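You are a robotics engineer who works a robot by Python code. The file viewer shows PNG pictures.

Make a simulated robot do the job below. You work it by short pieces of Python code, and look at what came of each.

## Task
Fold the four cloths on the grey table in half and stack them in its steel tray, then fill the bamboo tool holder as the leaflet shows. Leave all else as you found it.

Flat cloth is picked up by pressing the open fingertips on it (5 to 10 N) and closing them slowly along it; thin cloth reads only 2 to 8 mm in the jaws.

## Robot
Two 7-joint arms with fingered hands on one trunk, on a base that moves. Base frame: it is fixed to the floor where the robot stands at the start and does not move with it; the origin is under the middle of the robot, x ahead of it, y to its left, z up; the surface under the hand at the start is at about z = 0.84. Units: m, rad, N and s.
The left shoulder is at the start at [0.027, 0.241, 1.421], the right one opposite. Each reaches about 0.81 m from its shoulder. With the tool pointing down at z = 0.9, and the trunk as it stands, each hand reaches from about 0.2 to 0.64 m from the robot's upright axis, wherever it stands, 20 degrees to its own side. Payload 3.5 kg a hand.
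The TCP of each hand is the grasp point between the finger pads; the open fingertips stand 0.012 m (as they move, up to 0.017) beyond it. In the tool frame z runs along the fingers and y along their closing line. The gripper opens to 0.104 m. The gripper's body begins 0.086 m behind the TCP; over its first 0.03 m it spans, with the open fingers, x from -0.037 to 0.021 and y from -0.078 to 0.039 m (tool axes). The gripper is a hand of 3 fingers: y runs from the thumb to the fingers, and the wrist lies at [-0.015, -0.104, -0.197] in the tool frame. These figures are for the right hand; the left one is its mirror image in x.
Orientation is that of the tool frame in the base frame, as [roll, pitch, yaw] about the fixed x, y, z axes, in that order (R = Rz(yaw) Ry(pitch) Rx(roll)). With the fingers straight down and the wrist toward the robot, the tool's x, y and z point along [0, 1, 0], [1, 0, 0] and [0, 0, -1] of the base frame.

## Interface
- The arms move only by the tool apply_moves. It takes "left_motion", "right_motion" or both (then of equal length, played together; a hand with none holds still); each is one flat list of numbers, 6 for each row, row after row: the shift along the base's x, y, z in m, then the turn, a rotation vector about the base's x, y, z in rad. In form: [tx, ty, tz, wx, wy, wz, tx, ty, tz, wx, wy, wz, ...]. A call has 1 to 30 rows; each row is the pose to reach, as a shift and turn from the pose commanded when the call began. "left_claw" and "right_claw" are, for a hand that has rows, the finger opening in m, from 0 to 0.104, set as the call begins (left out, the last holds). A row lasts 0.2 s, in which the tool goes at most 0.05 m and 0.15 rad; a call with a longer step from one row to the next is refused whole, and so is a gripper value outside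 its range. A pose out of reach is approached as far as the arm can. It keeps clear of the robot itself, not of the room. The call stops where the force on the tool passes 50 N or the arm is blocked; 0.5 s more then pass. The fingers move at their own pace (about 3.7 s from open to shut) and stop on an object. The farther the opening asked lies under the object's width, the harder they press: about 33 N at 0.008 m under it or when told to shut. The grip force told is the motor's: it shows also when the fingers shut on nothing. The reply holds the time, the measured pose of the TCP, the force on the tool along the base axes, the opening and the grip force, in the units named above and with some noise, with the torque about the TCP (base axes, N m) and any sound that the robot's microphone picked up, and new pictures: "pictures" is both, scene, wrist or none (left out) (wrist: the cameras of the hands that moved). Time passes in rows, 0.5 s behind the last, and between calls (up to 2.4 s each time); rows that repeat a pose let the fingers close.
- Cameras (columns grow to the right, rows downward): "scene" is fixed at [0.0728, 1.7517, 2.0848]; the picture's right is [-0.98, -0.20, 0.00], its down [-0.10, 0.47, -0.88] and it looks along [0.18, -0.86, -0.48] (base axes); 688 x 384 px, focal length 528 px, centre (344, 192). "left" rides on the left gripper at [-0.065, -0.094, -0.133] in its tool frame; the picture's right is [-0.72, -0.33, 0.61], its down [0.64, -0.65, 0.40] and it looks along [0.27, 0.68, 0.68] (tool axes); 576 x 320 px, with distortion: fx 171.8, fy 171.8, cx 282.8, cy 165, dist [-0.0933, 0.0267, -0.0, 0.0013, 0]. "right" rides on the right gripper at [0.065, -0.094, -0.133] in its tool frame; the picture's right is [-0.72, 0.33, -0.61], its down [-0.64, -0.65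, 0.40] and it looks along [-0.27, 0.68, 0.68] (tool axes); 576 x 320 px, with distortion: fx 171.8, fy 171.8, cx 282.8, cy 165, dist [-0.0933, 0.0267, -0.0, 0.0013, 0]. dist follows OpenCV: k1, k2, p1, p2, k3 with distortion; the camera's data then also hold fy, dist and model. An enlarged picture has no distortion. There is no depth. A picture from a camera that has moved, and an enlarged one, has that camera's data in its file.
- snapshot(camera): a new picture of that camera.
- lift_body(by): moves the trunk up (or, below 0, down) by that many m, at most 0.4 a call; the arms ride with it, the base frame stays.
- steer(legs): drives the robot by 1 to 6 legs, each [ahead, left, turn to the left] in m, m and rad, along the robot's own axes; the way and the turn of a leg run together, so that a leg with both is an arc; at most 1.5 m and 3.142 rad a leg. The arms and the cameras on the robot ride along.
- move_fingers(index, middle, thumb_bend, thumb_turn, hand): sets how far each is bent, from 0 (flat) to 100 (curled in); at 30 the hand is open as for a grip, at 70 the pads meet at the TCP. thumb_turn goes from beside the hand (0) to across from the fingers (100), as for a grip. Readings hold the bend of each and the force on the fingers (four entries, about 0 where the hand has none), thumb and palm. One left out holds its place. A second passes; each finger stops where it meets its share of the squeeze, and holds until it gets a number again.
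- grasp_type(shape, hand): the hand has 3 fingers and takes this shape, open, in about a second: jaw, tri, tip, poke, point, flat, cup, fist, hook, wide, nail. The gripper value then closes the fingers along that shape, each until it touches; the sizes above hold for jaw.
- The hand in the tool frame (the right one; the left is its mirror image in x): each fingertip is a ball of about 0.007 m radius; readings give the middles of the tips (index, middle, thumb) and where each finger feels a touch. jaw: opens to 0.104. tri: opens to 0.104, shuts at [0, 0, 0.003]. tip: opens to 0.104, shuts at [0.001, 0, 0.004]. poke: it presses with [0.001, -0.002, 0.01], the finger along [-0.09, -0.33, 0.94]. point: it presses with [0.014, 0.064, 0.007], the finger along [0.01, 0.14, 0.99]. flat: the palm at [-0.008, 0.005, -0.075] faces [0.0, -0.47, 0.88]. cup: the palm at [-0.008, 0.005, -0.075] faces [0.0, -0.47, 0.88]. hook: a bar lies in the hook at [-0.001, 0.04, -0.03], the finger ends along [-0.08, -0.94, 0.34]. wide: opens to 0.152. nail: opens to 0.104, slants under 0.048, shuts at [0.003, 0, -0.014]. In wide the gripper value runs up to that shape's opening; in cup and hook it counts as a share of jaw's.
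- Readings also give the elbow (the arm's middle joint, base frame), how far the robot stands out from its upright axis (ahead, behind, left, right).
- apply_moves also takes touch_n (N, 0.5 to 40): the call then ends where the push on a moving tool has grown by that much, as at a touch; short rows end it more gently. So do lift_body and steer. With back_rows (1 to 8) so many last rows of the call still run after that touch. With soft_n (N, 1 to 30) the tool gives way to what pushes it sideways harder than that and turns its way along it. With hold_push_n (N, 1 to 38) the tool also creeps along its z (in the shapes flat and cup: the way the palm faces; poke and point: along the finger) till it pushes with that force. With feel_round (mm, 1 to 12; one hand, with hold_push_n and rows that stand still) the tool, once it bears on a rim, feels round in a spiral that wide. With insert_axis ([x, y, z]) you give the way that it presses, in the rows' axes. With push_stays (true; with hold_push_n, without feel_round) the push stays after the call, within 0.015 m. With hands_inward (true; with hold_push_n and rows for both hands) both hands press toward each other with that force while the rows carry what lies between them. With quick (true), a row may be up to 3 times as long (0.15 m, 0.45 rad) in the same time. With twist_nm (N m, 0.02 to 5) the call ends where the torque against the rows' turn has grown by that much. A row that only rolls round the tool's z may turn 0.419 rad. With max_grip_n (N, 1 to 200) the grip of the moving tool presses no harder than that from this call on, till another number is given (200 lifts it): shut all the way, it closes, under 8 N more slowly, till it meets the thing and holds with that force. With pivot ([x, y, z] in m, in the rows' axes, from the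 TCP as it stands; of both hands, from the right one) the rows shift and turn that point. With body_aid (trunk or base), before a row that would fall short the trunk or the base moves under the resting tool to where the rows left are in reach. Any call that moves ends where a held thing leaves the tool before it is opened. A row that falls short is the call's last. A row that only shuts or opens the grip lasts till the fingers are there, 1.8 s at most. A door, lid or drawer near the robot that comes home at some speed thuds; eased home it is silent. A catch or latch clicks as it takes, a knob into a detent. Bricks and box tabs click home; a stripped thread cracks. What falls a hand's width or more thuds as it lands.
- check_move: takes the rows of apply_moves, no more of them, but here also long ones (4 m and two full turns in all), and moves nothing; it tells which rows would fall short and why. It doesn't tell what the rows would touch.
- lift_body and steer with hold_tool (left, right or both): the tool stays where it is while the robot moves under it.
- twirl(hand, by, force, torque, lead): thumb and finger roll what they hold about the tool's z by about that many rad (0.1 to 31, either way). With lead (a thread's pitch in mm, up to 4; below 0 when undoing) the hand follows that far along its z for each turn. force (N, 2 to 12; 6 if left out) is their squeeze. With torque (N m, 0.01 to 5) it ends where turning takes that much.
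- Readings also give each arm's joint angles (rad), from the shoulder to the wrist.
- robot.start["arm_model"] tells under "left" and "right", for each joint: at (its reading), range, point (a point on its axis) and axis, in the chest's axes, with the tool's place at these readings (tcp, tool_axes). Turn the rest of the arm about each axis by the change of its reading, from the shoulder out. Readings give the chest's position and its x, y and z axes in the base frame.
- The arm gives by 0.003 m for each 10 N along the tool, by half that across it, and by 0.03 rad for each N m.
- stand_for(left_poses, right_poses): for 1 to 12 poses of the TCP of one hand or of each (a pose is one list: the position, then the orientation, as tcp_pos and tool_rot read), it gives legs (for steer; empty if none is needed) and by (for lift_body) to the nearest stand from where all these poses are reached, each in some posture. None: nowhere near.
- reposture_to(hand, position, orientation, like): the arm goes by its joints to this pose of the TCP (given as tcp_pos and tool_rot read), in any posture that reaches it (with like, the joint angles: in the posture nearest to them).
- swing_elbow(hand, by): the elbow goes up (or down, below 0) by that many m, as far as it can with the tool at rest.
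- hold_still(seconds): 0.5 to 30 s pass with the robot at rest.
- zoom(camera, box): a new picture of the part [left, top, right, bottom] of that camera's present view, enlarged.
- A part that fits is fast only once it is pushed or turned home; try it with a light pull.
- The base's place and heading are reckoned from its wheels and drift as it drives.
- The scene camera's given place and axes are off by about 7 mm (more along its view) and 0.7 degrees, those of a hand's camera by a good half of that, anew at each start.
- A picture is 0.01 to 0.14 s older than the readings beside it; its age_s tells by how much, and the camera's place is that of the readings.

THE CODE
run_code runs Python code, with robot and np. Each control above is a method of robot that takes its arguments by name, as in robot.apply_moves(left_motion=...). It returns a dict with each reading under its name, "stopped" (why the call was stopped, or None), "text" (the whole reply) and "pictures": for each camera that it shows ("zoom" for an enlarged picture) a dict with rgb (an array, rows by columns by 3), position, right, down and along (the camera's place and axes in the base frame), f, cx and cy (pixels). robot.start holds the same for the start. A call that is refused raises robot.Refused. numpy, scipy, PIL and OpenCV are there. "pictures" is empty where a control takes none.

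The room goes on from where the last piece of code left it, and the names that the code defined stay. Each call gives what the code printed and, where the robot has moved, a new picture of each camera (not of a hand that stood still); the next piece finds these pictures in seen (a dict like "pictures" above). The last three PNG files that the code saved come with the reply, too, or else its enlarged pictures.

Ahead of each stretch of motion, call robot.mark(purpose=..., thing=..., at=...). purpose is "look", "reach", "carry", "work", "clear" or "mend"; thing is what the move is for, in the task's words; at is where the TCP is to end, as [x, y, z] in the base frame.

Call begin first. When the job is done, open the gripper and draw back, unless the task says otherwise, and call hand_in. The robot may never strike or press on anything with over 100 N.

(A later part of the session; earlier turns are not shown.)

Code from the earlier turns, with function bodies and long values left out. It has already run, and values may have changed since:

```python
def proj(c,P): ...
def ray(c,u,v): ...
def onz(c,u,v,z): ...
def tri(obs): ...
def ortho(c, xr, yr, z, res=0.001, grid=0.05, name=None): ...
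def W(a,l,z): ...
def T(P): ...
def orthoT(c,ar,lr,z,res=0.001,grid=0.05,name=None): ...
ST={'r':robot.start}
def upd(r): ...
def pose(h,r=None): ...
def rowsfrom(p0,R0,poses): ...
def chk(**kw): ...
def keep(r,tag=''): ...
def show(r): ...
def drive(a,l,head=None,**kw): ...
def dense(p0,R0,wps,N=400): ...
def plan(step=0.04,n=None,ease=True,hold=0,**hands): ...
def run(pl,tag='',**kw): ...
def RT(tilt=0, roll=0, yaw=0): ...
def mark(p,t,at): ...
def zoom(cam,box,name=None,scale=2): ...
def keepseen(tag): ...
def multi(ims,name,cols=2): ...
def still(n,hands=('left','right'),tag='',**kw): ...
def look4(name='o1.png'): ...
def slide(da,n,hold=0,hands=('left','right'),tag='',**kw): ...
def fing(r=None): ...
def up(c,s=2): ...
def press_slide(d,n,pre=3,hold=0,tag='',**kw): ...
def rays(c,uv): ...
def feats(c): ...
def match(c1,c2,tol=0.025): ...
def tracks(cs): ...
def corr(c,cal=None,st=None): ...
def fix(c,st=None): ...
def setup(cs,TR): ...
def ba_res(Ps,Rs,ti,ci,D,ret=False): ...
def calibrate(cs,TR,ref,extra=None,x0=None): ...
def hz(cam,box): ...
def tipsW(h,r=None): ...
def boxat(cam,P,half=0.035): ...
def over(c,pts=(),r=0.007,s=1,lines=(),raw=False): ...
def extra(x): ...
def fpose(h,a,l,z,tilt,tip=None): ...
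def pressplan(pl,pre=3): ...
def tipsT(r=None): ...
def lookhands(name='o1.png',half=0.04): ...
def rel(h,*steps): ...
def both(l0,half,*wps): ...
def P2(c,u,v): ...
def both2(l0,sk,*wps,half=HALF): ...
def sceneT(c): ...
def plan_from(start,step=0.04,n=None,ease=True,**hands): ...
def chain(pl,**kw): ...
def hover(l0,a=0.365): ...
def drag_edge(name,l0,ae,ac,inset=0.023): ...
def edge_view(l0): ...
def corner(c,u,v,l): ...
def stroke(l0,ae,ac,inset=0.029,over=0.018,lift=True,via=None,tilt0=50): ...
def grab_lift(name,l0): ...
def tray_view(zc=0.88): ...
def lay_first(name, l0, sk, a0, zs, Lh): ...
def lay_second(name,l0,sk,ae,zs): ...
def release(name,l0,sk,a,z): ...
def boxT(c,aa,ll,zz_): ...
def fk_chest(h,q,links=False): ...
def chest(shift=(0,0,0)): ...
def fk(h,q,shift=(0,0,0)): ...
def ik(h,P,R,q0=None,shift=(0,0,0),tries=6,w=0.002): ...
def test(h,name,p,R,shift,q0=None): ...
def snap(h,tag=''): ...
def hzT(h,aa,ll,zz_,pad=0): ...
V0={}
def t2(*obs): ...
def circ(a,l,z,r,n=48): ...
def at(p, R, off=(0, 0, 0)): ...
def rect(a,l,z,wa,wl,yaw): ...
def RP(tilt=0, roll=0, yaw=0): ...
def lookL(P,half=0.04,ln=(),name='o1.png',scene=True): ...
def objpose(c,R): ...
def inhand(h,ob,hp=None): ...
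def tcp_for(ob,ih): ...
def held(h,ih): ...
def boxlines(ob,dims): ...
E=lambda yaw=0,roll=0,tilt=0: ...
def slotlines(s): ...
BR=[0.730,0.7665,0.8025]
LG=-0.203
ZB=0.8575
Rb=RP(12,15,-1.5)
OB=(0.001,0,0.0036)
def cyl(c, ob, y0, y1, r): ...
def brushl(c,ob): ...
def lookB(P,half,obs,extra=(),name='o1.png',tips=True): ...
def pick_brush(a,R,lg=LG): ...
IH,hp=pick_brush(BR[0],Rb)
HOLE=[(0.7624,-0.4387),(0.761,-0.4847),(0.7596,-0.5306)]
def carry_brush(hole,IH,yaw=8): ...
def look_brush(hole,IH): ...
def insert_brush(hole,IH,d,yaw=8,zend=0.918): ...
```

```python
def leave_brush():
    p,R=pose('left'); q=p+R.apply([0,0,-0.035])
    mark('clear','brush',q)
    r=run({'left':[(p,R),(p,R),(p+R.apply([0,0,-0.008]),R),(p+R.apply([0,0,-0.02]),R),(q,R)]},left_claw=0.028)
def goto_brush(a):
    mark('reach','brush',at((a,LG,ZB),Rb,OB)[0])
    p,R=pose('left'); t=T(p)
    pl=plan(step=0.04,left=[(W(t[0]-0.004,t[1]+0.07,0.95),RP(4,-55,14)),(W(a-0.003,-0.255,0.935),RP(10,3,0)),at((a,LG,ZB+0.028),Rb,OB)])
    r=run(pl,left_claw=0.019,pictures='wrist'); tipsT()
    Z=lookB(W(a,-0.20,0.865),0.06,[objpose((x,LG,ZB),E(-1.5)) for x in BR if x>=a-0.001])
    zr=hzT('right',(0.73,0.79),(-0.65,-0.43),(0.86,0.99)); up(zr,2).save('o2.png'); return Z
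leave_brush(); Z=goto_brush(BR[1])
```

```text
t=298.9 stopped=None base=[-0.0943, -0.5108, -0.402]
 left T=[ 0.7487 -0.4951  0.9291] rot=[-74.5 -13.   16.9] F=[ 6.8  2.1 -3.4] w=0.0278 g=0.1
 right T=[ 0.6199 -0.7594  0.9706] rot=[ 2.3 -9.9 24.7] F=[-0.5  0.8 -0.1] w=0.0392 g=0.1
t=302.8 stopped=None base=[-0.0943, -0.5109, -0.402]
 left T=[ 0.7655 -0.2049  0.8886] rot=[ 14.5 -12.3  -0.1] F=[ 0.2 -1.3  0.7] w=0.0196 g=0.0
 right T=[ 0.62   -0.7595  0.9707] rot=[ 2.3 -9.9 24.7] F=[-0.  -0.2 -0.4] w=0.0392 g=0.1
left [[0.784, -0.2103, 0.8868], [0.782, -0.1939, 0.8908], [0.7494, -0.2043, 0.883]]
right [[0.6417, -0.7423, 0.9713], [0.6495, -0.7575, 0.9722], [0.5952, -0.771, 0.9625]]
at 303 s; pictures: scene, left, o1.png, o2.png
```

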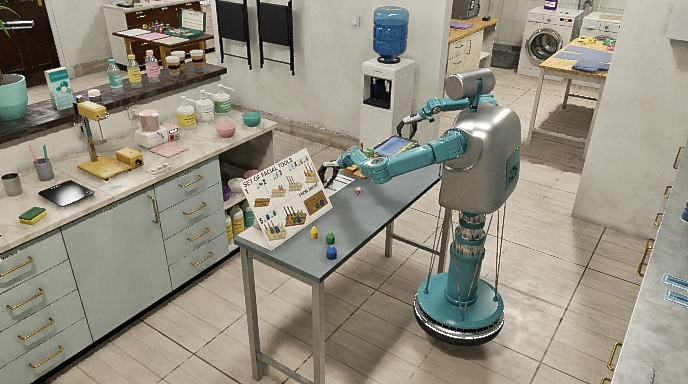

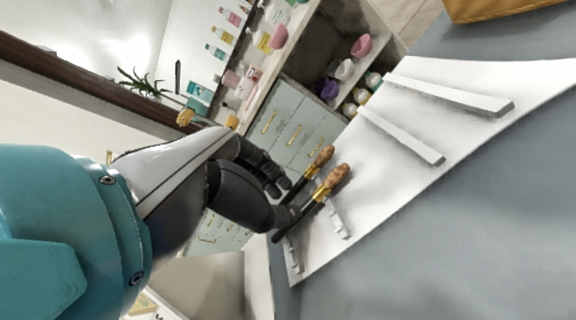

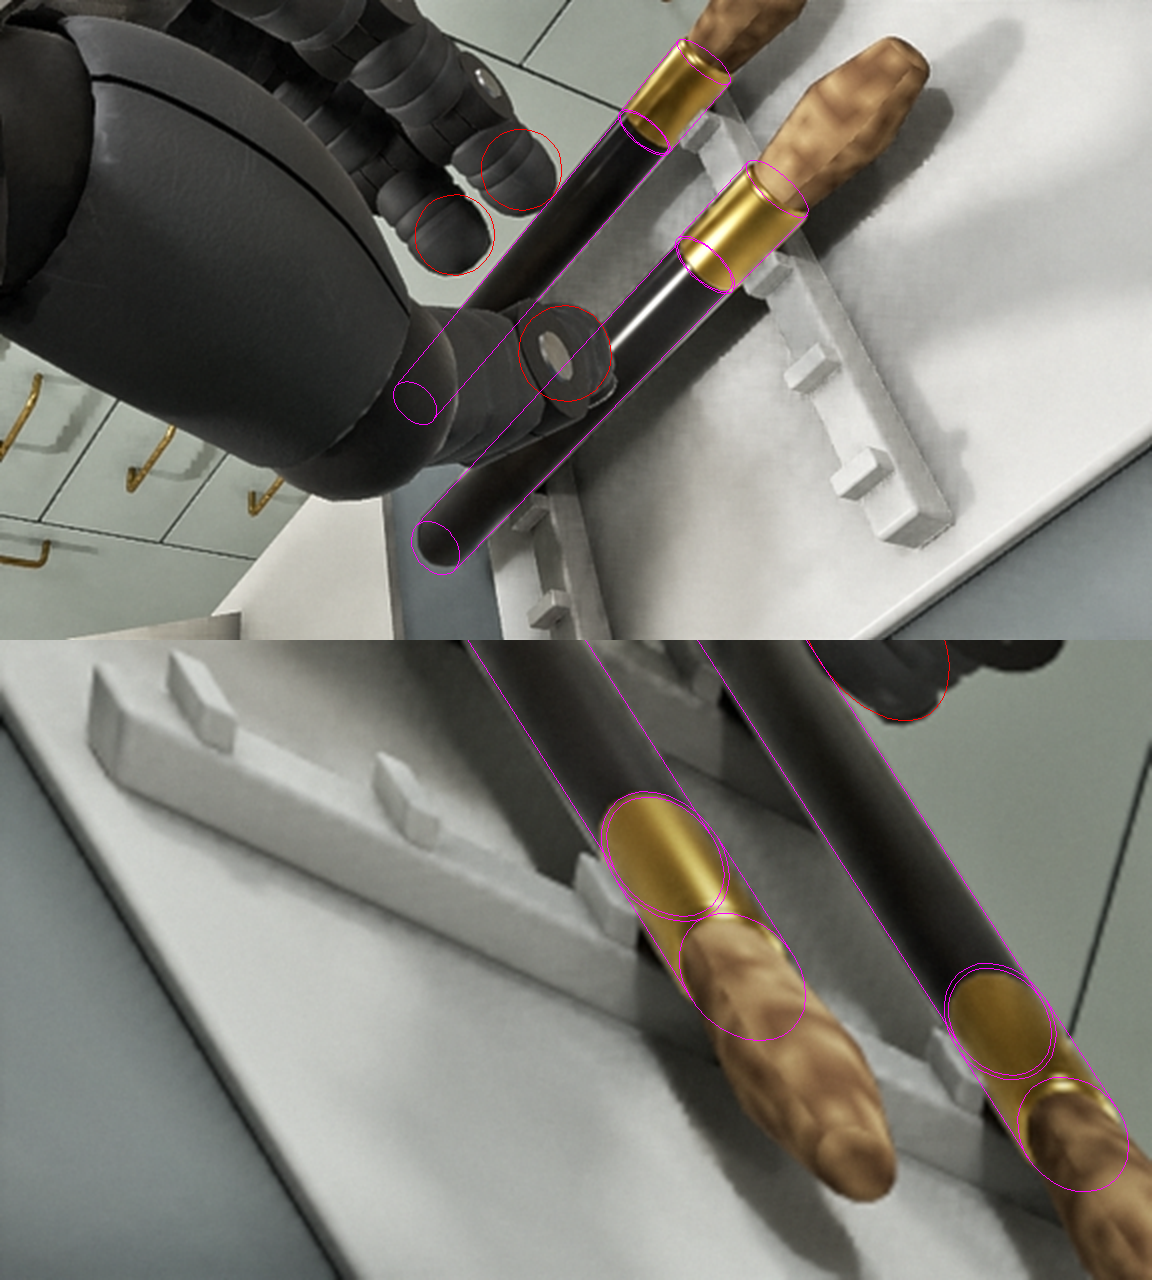

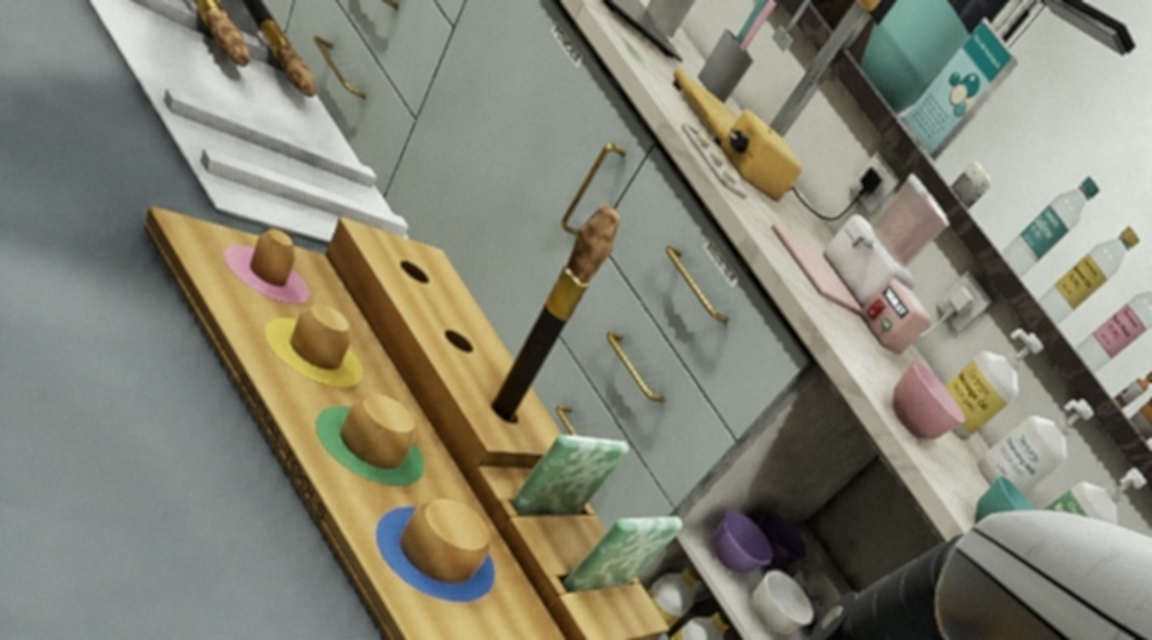

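```python
IH,hp=pick_brush(BR[1],Rb)
IH=(IH[0]+np.array([0,-0.0013,0]),IH[1])
r=ST['r']
if 0.004<r['left_width']<0.014 and r['stopped'] is None and r['left_finger forces'][4]>5:
    Z=carry_brush(HOLE[1],IH)
```

```text
t=304.1 stopped=None base=[-0.0943, -0.5108, -0.402]
 left T=[ 0.7657 -0.2048  0.8604] rot=[ 15.1 -12.    0.3] F=[ 0.3 -0.6  1.5] w=0.0196 g=0.1
 right T=[ 0.6199 -0.7593  0.9707] rot=[ 2.3 -9.9 24.7] F=[ 0.3 -0.1 -0.1] w=0.0392 g=0.1
left [[0.7842, -0.2099, 0.8584], [0.782, -0.1936, 0.8626], [0.7495, -0.2043, 0.8549]]
right [[0.6416, -0.7421, 0.9713], [0.6495, -0.7573, 0.9722], [0.5951, -0.7708, 0.9625]]
t=305.3 stopped=None base=[-0.0943, -0.5108, -0.402]
 left T=[ 0.7656 -0.2049  0.8602] rot=[ 15.1 -12.    0.3] F=[ 0.3 -1.   0.8] w=0.0074 g=10.0
 right T=[ 0.6199 -0.7594  0.9707] rot=[ 2.3 -9.9 24.7] F=[ 0.   0.  -0.4] w=0.0392 g=0.1
left [[0.7764, -0.2103, 0.8569], [0.7768, -0.1939, 0.8609], [0.7556, -0.2035, 0.8551]]
right [[0.6416, -0.7422, 0.9713], [0.6495, -0.7574, 0.9722], [0.5952, -0.7709, 0.9625]]
{'left_moment': [0.14, 0.05, 0.05], 'left_finger forces': [6.1, 3.5, 0.0, 0.0, 9.2, 0.0], 'left_fingertips': [[-0.0064, 0.01, 0.0039], [0.0104, 0.0108, 0.0045], [0.0004, -0.0109, 0.0031]], 'left_touch': [[-0.0054, 0.0052, 0.0029], [0.0109, 0.0067, 0.0056], [-0.0001, -0.0063, 0.0021]], 'left_joint angles': [1.229, 0.759, -1.407, 1.457, 0.37, -0.974, 0.993], 'right_moment': [0.01, -0.05, 0.0], 'right_finger forces': [0.0, 0.0, 0.1, 0.0, 0.0, 0.0], 'right_fingertips': [[0.0065, 0.0266, 0.0041], [-0.0106, 0.0275, 0.0034], [-0.0001, -0.0283, 0.0033]], 'right_joint angles': [1.274, 1.222, -1.258, 2.115, 0.976, -0.838, 0.6]}
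t=306.4 stopped=None base=[-0.0943, -0.5108, -0.402]
 left T=[ 0.7659 -0.2082  0.894 ] rot=[ 15.  -12.    0.3] F=[ 0.3 -0.8  0.2] w=0.0074 g=9.6
 right T=[ 0.62   -0.7593  0.9706] rot=[ 2.3 -9.9 24.7] F=[ 0.2 -0.  -0.1] w=0.0392 g=0.0
{'left_moment': [0.12, 0.04, 0.02], 'left_finger forces': [6.1, 3.5, 0.0, 0.0, 9.4, 0.0], 'left_fingertips': [[-0.0064, 0.01, 0.0039], [0.0102, 0.0107, 0.0042], [0.0004, -0.0109, 0.0031]], 'left_touch': [[-0.0059, 0.0048, 0.0036], [0.0098, 0.0057, 0.0056], [-0.0001, -0.0063, 0.0021]], 'left_joint angles': [1.278, 0.78, -1.381, 1.52, 0.428, -1.042, 0.946], 'right_moment': [0.01, 0.0, 0.01], 'right_finger forces': [0.1, 0.0, 0.0, 0.0, 0.0, 0.0], 'right_fingertips': [[0.0065, 0.0266, 0.0041], [-0.0106, 0.0275, 0.0034], [-0.0001, -0.0283, 0.0033]], 'right_joint angles': [1.274, 1.222, -1.258, 2.115, 0.976, -0.838, 0.6]}
t=310.8 stopped=None base=[-0.0943, -0.5108, -0.402]
 left T=[ 0.7607 -0.4817  0.964 ] rot=[-73.7 -12.8  17.1] F=[ 6.7  3.  -3.2] w=0.0056 g=9.8
 right T=[ 0.62   -0.7592  0.9708] rot=[ 2.3 -9.9 24.7] F=[ 1.  -0.  -0.6] w=0.0392 g=0.0
{'left_moment': [-0.43, -0.08, -0.91], 'left_finger forces': [6.2, 3.1, 0.0, 0.1, 8.9, 0.0], 'left_fingertips': [[-0.0064, 0.01, 0.0039], [0.0102, 0.0107, 0.0042], [0.0004, -0.0109, 0.0031]], 'left_touch': [[-0.0058, 0.0045, 0.0027], [0.0102, 0.0057, 0.0052], [0.001, -0.0061, 0.0018]], 'left_joint angles': [0.784, 0.414, -0.812, 1.511, 0.339, -0.389, 1.803], 'right_moment': [0.06, 0.04, 0.05], 'right_finger forces': [0.1, 0.1, 0.0, 0.1, 0.0, 0.0], 'right_fingertips': [[0.0065, 0.0266, 0.0041], [-0.0106, 0.0275, 0.0034], [-0.0001, -0.0283, 0.0033]], 'right_joint angles': [1.274, 1.22, -1.258, 2.114, 0.976, -0.838, 0.6]}
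[ 0.76070868 -0.4847344   0.96206509]
at 311 s; pictures: scene, left, o1.png, o2.png
```

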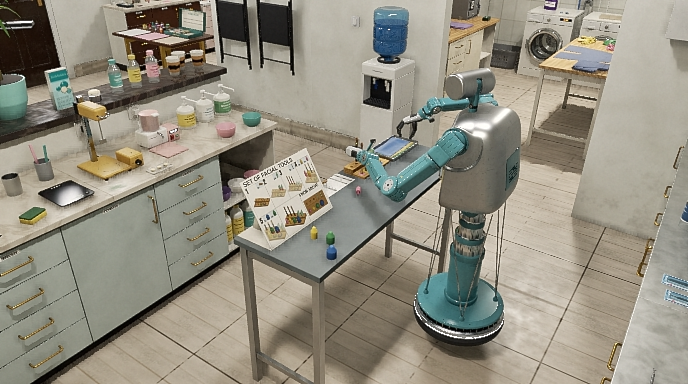

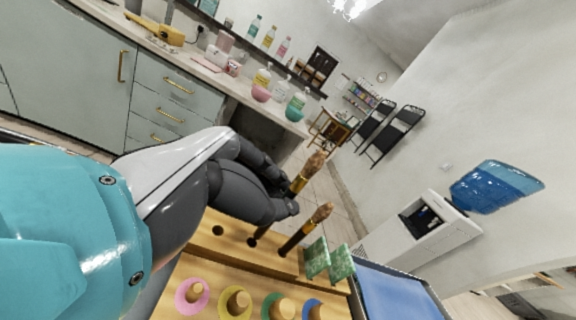

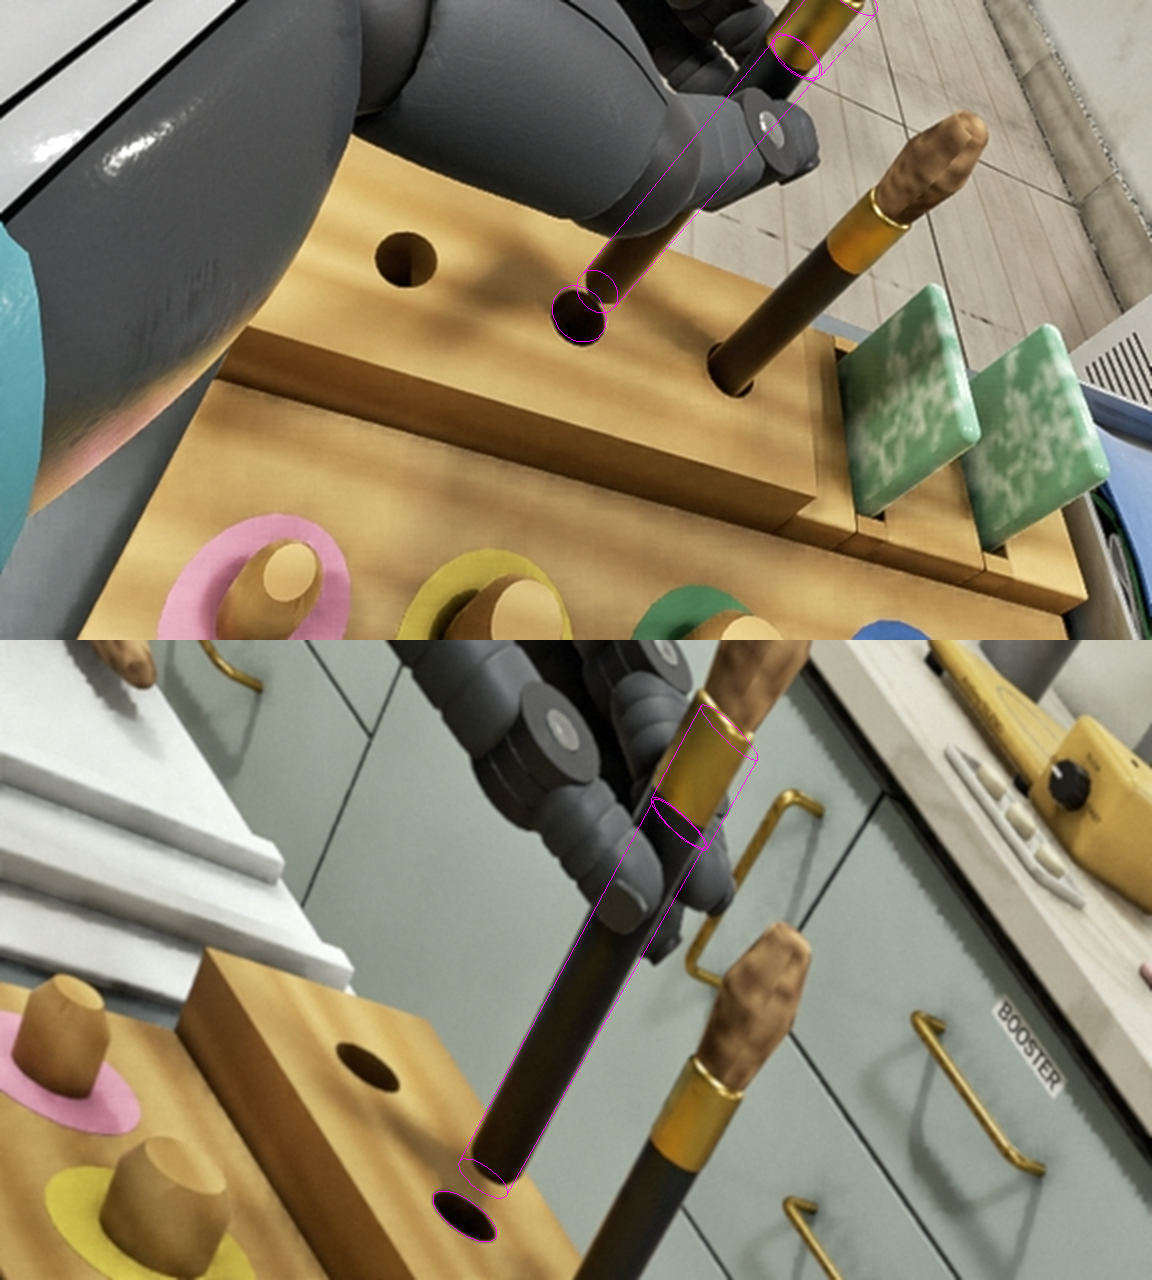

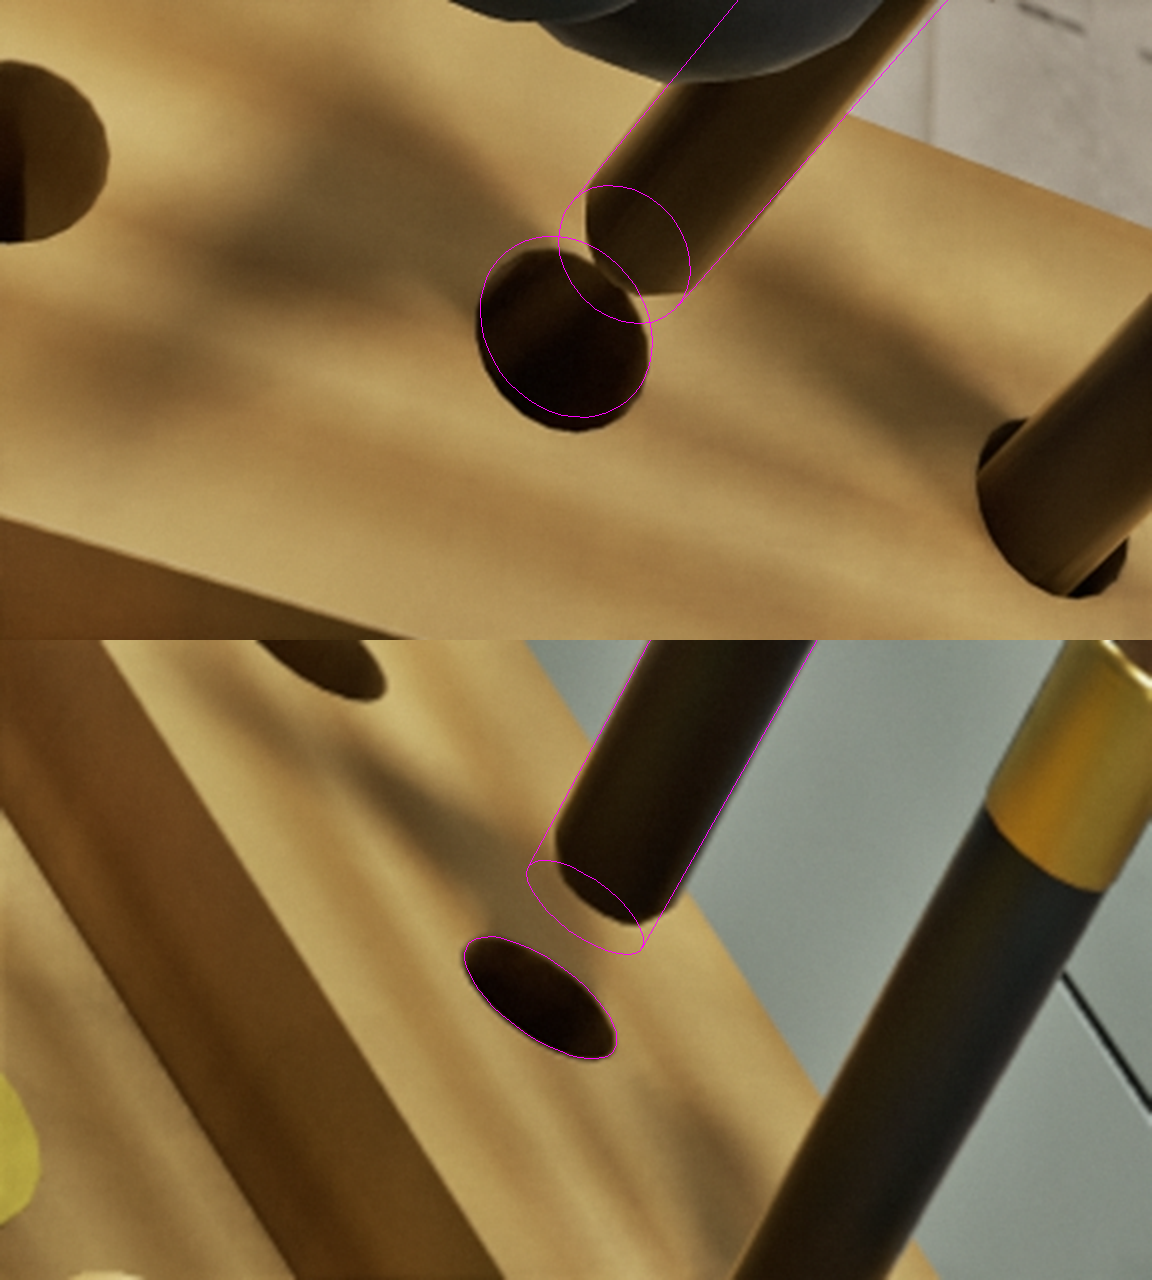

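```python
Z=insert_brush(HOLE[1],IH,(-0.0006,0.0),zend=0.9185)
```

```text
t=313.0 stopped=None base=[-0.0943, -0.5108, -0.402]
 left T=[ 0.7611 -0.4815  0.9208] rot=[-74.1 -13.   17. ] F=[ 6.6  2.8 -2.8] w=0.0056 g=10.4
 right T=[ 0.62   -0.7592  0.9707] rot=[ 2.3 -9.9 24.7] F=[ 0.4  0.4 -0.4] w=0.0392 g=0.1
{'left_moment': [-0.39, -0.07, -0.88], 'left_finger forces': [6.3, 3.1, 0.1, 0.0, 8.7, 0.0], 'left_fingertips': [[-0.0064, 0.01, 0.0039], [0.0102, 0.0107, 0.0042], [0.0004, -0.0109, 0.0031]], 'left_touch': [[-0.0048, 0.0049, 0.0031], [0.0096, 0.006, 0.0053], [-0.0002, -0.0063, 0.0023]], 'left_joint angles': [0.735, 0.372, -0.813, 1.389, 0.312, -0.257, 1.772], 'right_moment': [-0.01, 0.02, -0.01], 'right_finger forces': [0.1, 0.1, 0.0, 0.0, 0.1, 0.0], 'right_fingertips': [[0.0065, 0.0266, 0.0041], [-0.0106, 0.0275, 0.0034], [-0.0001, -0.0283, 0.0033]], 'right_joint angles': [1.274, 1.22, -1.258, 2.114, 0.976, -0.838, 0.6]}
[ 0.76105043 -0.48450162  0.91888557]
at 315 s; pictures: scene, left, o1.png, o2.png
```

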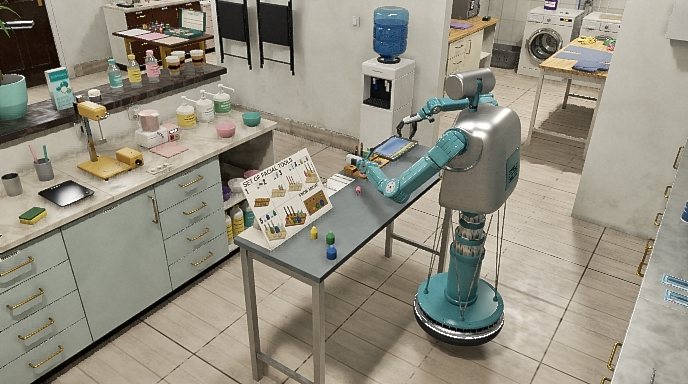

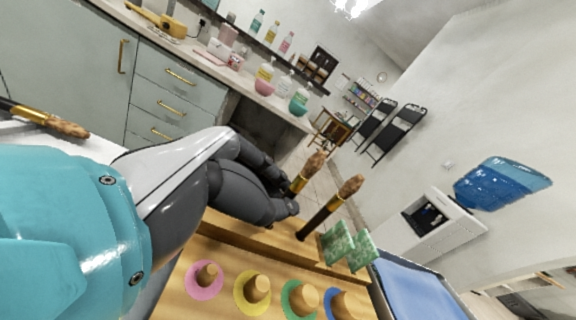

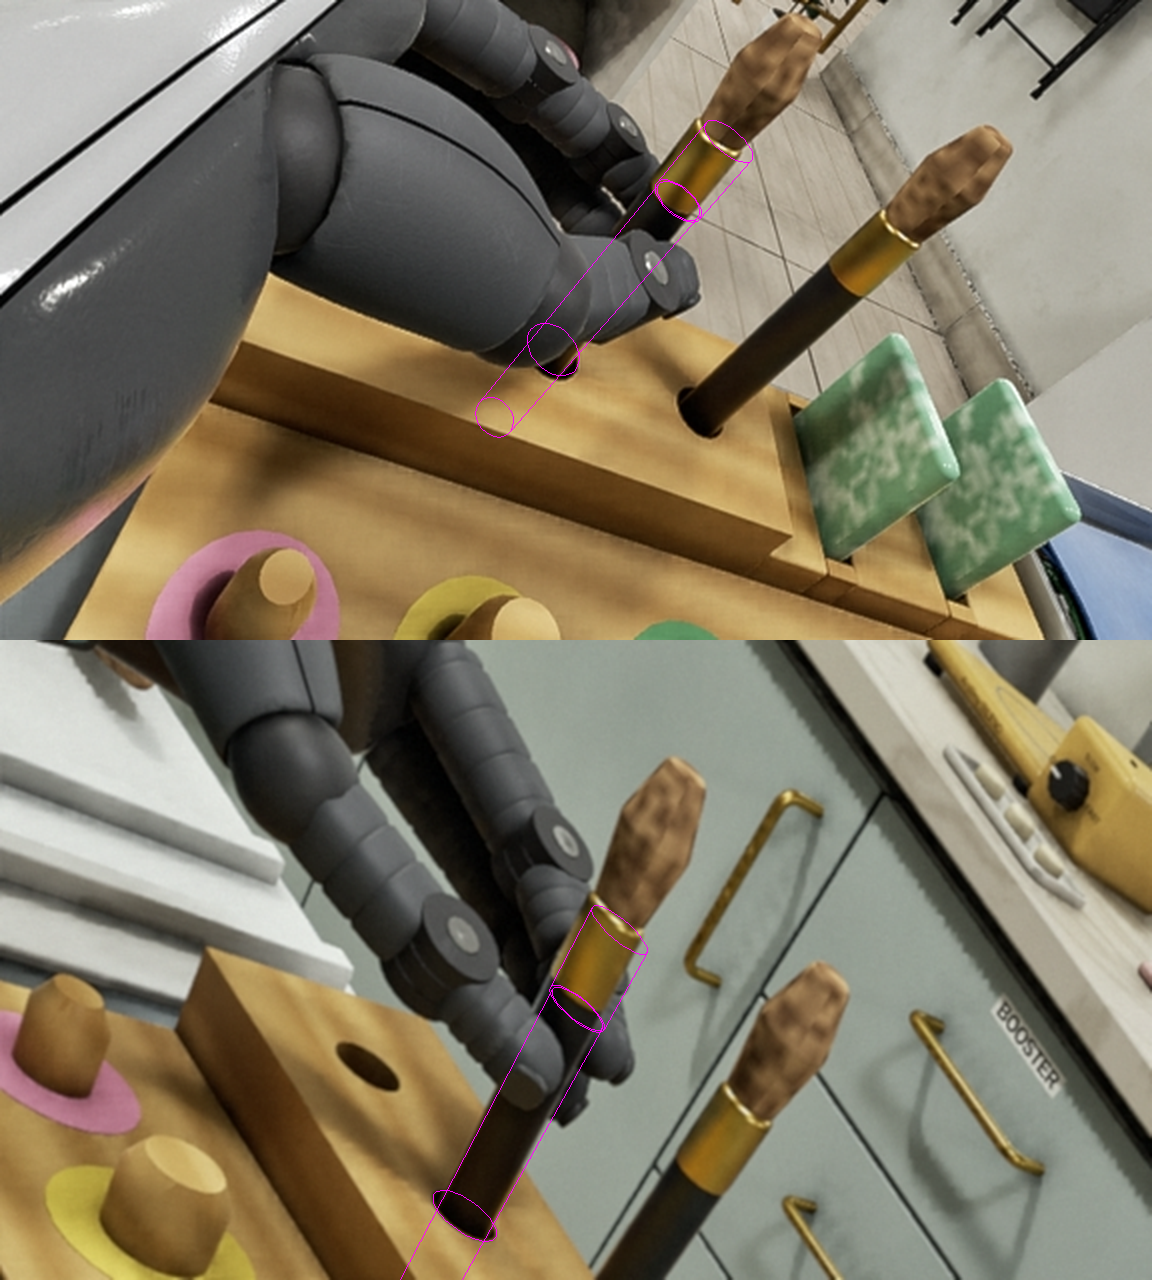

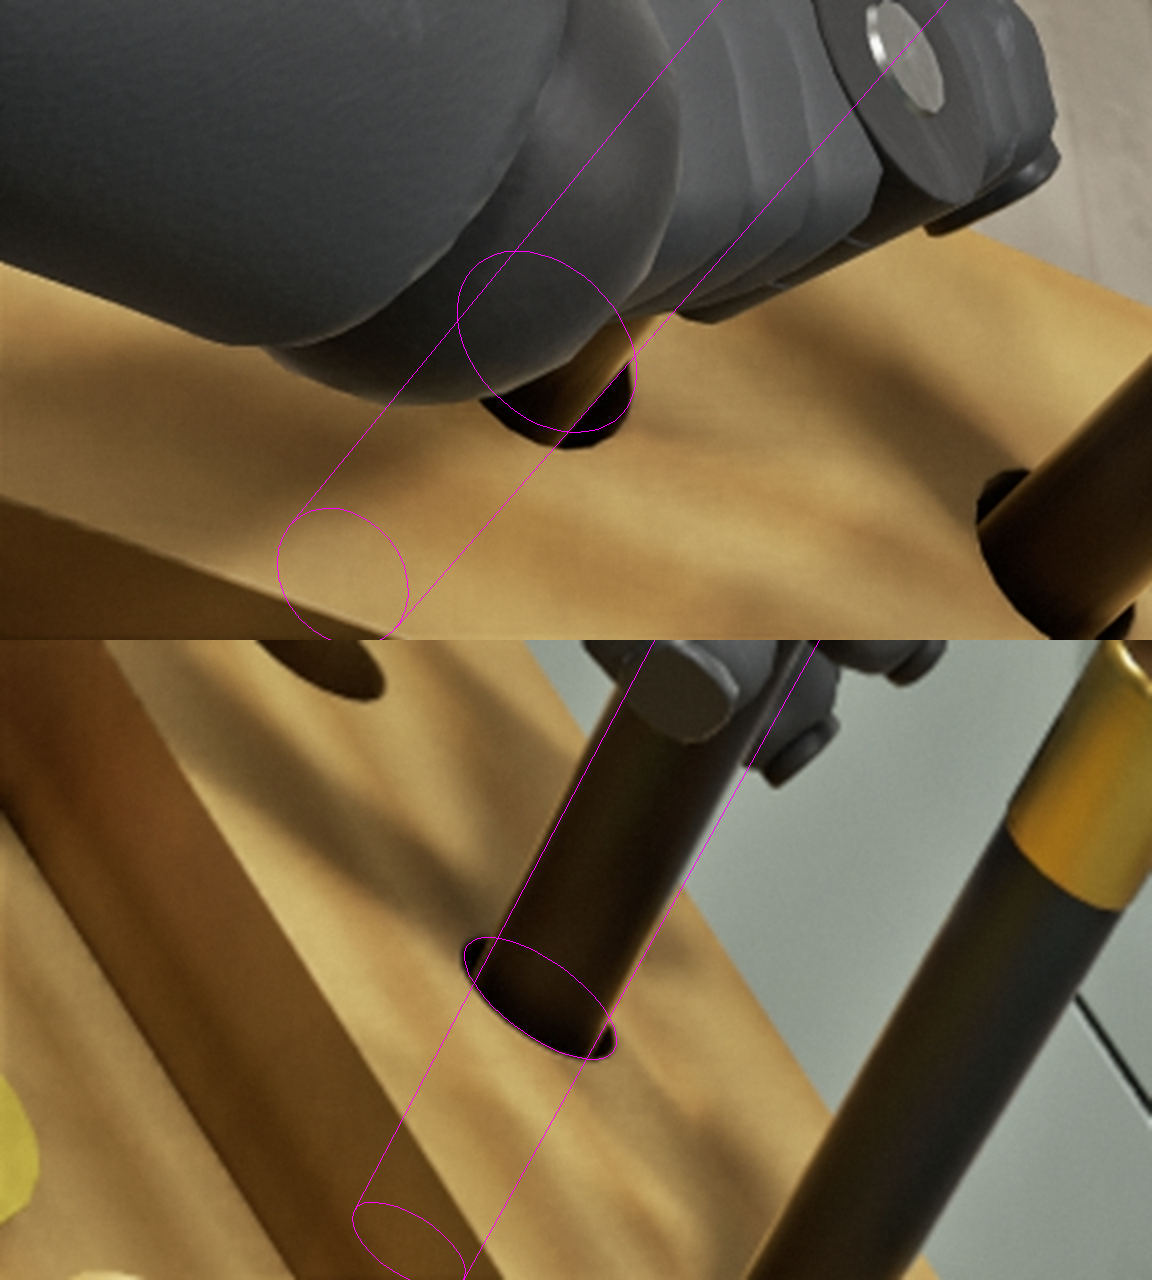

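```python
leave_brush(); Z=goto_brush(BR[2])
```

```text
t=317.0 stopped=None base=[-0.0943, -0.5108, -0.402]
 left T=[ 0.7483 -0.4499  0.9306] rot=[-74.1 -13.   17. ] F=[ 6.7  2.2 -3.6] w=0.0255 g=0.1
 right T=[ 0.6199 -0.7592  0.9708] rot=[ 2.3 -9.9 24.7] F=[ 0.7  0.3 -0.7] w=0.0392 g=0.0
t=321.1 stopped=None base=[-0.0943, -0.5109, -0.402]
 left T=[ 0.8028 -0.2047  0.8876] rot=[ 14.9 -11.9   0.2] F=[ 0.2 -1.2  1.1] w=0.0192 g=0.0
 right T=[ 0.62   -0.7595  0.9707] rot=[ 2.3 -9.9 24.7] F=[ 1.   0.1 -0.5] w=0.0392 g=0.1
left [[0.8205, -0.2102, 0.8849], [0.8205, -0.1932, 0.8904], [0.7868, -0.2037, 0.8807]]
right [[0.6417, -0.7423, 0.9713], [0.6495, -0.7575, 0.9722], [0.5952, -0.771, 0.9625]]
at 321 s; pictures: scene, left, o1.png, o2.png
```

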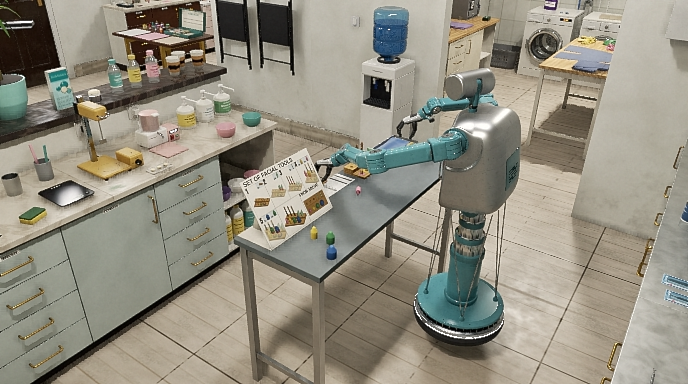

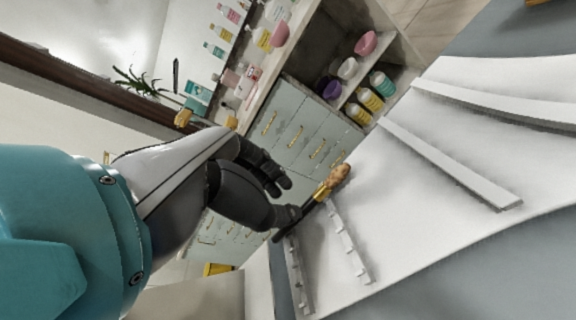

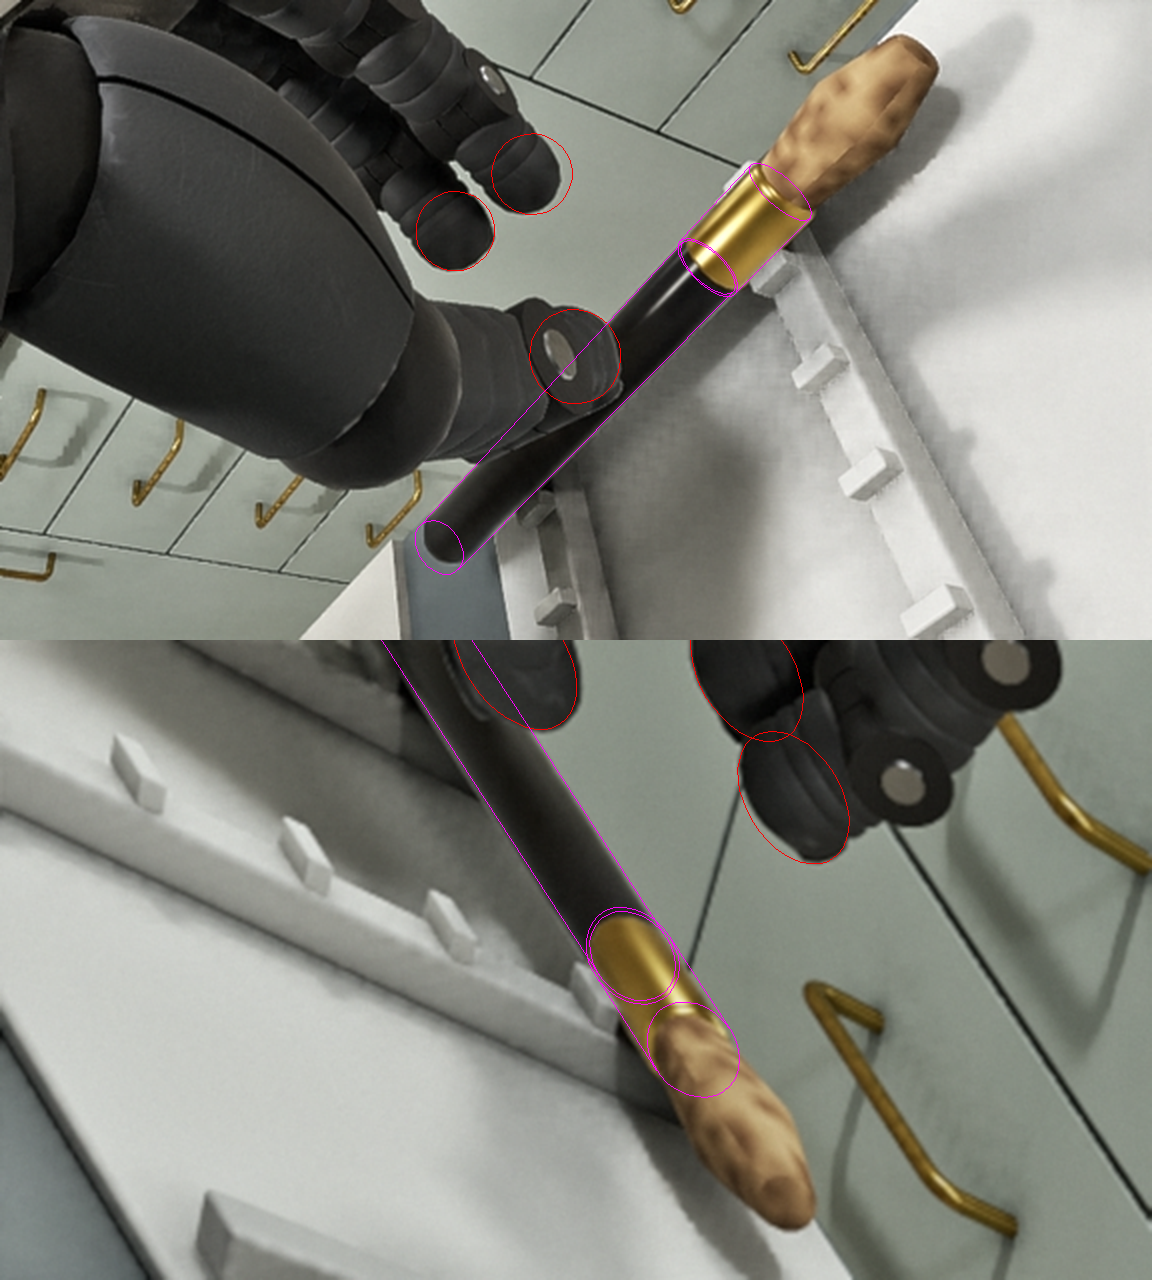

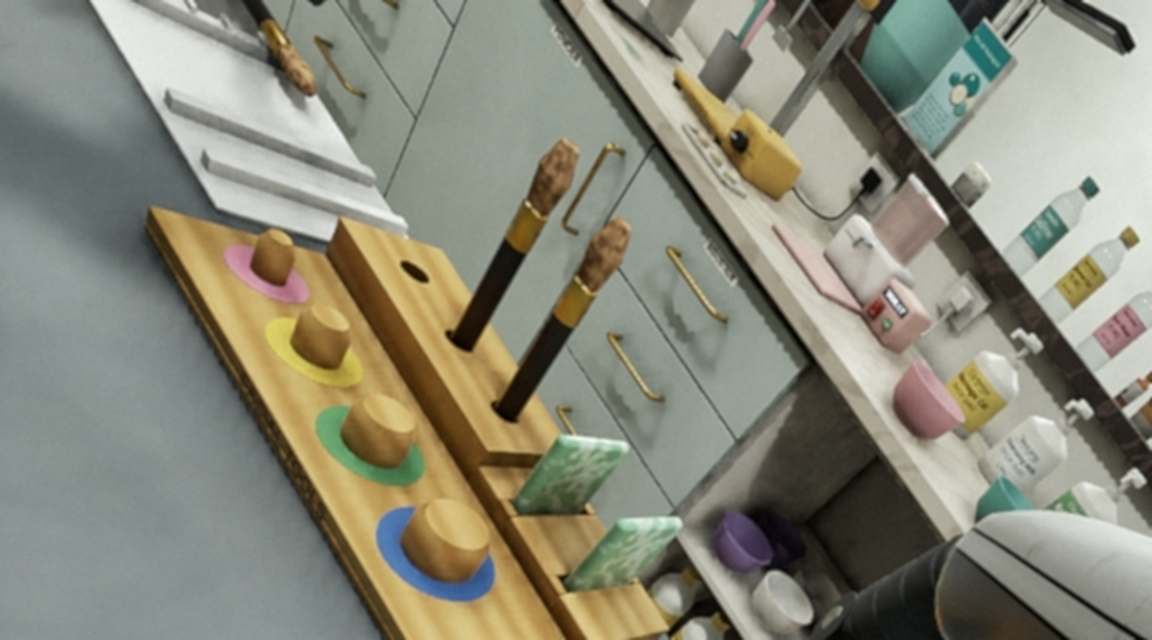

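```python
IH,hp=pick_brush(BR[2],Rb)
IH=(IH[0]+np.array([0,-0.001,0]),IH[1])
r=ST['r']
if 0.004<r['left_width']<0.014 and r['stopped'] is None and r['left_finger forces'][4]>5:
    Z=carry_brush(HOLE[0],IH)
```

```text
t=322.7 stopped=None base=[-0.0943, -0.5108, -0.402]
 left T=[ 0.8018 -0.2046  0.8611] rot=[ 14.8 -12.    0.3] F=[ 0.1 -0.9  2. ] w=0.0192 g=0.0
 right T=[ 0.6199 -0.7593  0.9707] rot=[ 2.3 -9.9 24.7] F=[ 0.7  0.1 -0.6] w=0.0392 g=0.0
left [[0.8195, -0.21, 0.8584], [0.8195, -0.1931, 0.8639], [0.7858, -0.2036, 0.8542]]
right [[0.6416, -0.7421, 0.9713], [0.6495, -0.7573, 0.9722], [0.5951, -0.7708, 0.9625]]
t=323.9 stopped=None base=[-0.0943, -0.5108, -0.402]
 left T=[ 0.8015 -0.2047  0.8609] rot=[ 14.8 -11.9   0.2] F=[ 0.1 -0.9  1. ] w=0.0081 g=9.8
 right T=[ 0.6199 -0.7593  0.9707] rot=[ 2.3 -9.9 24.7] F=[ 0.6  0.1 -0.5] w=0.0392 g=0.1
left [[0.8138, -0.2097, 0.8575], [0.8148, -0.1931, 0.8622], [0.7923, -0.2037, 0.856]]
right [[0.6416, -0.7421, 0.9713], [0.6495, -0.7573, 0.9722], [0.5951, -0.7708, 0.9625]]
{'left_moment': [0.13, 0.07, 0.05], 'left_finger forces': [5.8, 3.2, 0.1, 0.1, 9.0, 0.0], 'left_fingertips': [[-0.0061, 0.0115, 0.0044], [0.0111, 0.013, 0.0044], [0.0, -0.01, 0.003]], 'left_touch': [[-0.0063, 0.0069, 0.0035], [0.0105, 0.0076, 0.0047], [0.0002, -0.0046, 0.0027]], 'left_joint angles': [1.388, 0.663, -1.613, 1.248, 0.487, -0.843, 1.023], 'right_moment': [0.02, 0.01, 0.01], 'right_finger forces': [0.0, 0.0, 0.1, 0.0, 0.0, 0.1], 'right_fingertips': [[0.0065, 0.0266, 0.0041], [-0.0106, 0.0275, 0.0034], [-0.0001, -0.0283, 0.0033]], 'right_joint angles': [1.276, 1.222, -1.258, 2.115, 0.977, -0.84, 0.6]}
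t=324.9 stopped=None base=[-0.0943, -0.5109, -0.402]
 left T=[ 0.8014 -0.2076  0.8949] rot=[ 14.8 -11.9   0.2] F=[ 0.1 -0.3  0.1] w=0.0067 g=9.7
 right T=[ 0.6199 -0.7594  0.9707] rot=[ 2.3 -9.9 24.7] F=[ 0.8  0.2 -0.6] w=0.0392 g=0.1
{'left_moment': [0.03, 0.02, -0.05], 'left_finger forces': [6.0, 3.5, 0.0, 0.0, 9.5, 0.1], 'left_fingertips': [[-0.0064, 0.0112, 0.0043], [0.0112, 0.0129, 0.0041], [-0.0004, -0.0115, 0.003]], 'left_touch': [[-0.0052, 0.0063, 0.0027], [0.0108, 0.0076, 0.0049], [0.0001, -0.0049, 0.0022]], 'left_joint angles': [1.438, 0.693, -1.588, 1.318, 0.541, -0.909, 0.974], 'right_moment': [0.03, 0.01, 0.02], 'right_finger forces': [0.1, 0.0, 0.0, 0.0, 0.0, 0.0], 'right_fingertips': [[0.0065, 0.0266, 0.0041], [-0.0106, 0.0275, 0.0034], [-0.0001, -0.0283, 0.0033]], 'right_joint angles': [1.276, 1.222, -1.258, 2.115, 0.977, -0.84, 0.6]}
t=329.2 stopped=None base=[-0.0943, -0.5108, -0.402]
 left T=[ 0.762  -0.4358  0.9636] rot=[-74.2 -13.2  17. ] F=[ 6.7  2.7 -3.3] w=0.0063 g=10.1
 right T=[ 0.62   -0.7592  0.9707] rot=[ 2.3 -9.9 24.7] F=[ 0.   0.8 -0.3] w=0.0392 g=0.0
{'left_moment': [-0.43, -0.09, -0.88], 'left_finger forces': [6.0, 3.3, 0.0, 0.0, 9.4, 0.0], 'left_fingertips': [[-0.0064, 0.0112, 0.0043], [0.0112, 0.0129, 0.0041], [-0.0004, -0.0115, 0.003]], 'left_touch': [[-0.0061, 0.006, 0.0026], [0.0108, 0.0068, 0.0052], [0.0, -0.0051, 0.0016]], 'left_joint angles': [0.829, 0.567, -0.901, 1.525, 0.372, -0.288, 1.915], 'right_moment': [-0.07, -0.02, -0.08], 'right_finger forces': [0.1, 0.0, 0.0, 0.0, 0.0, 0.0], 'right_fingertips': [[0.0065, 0.0266, 0.0041], [-0.0106, 0.0275, 0.0034], [-0.0001, -0.0283, 0.0033]], 'right_joint angles': [1.274, 1.22, -1.258, 2.115, 0.976, -0.838, 0.6]}
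[ 0.76248909 -0.43940385  0.96187497]
at 329 s; pictures: scene, left, o1.png, o2.png
```

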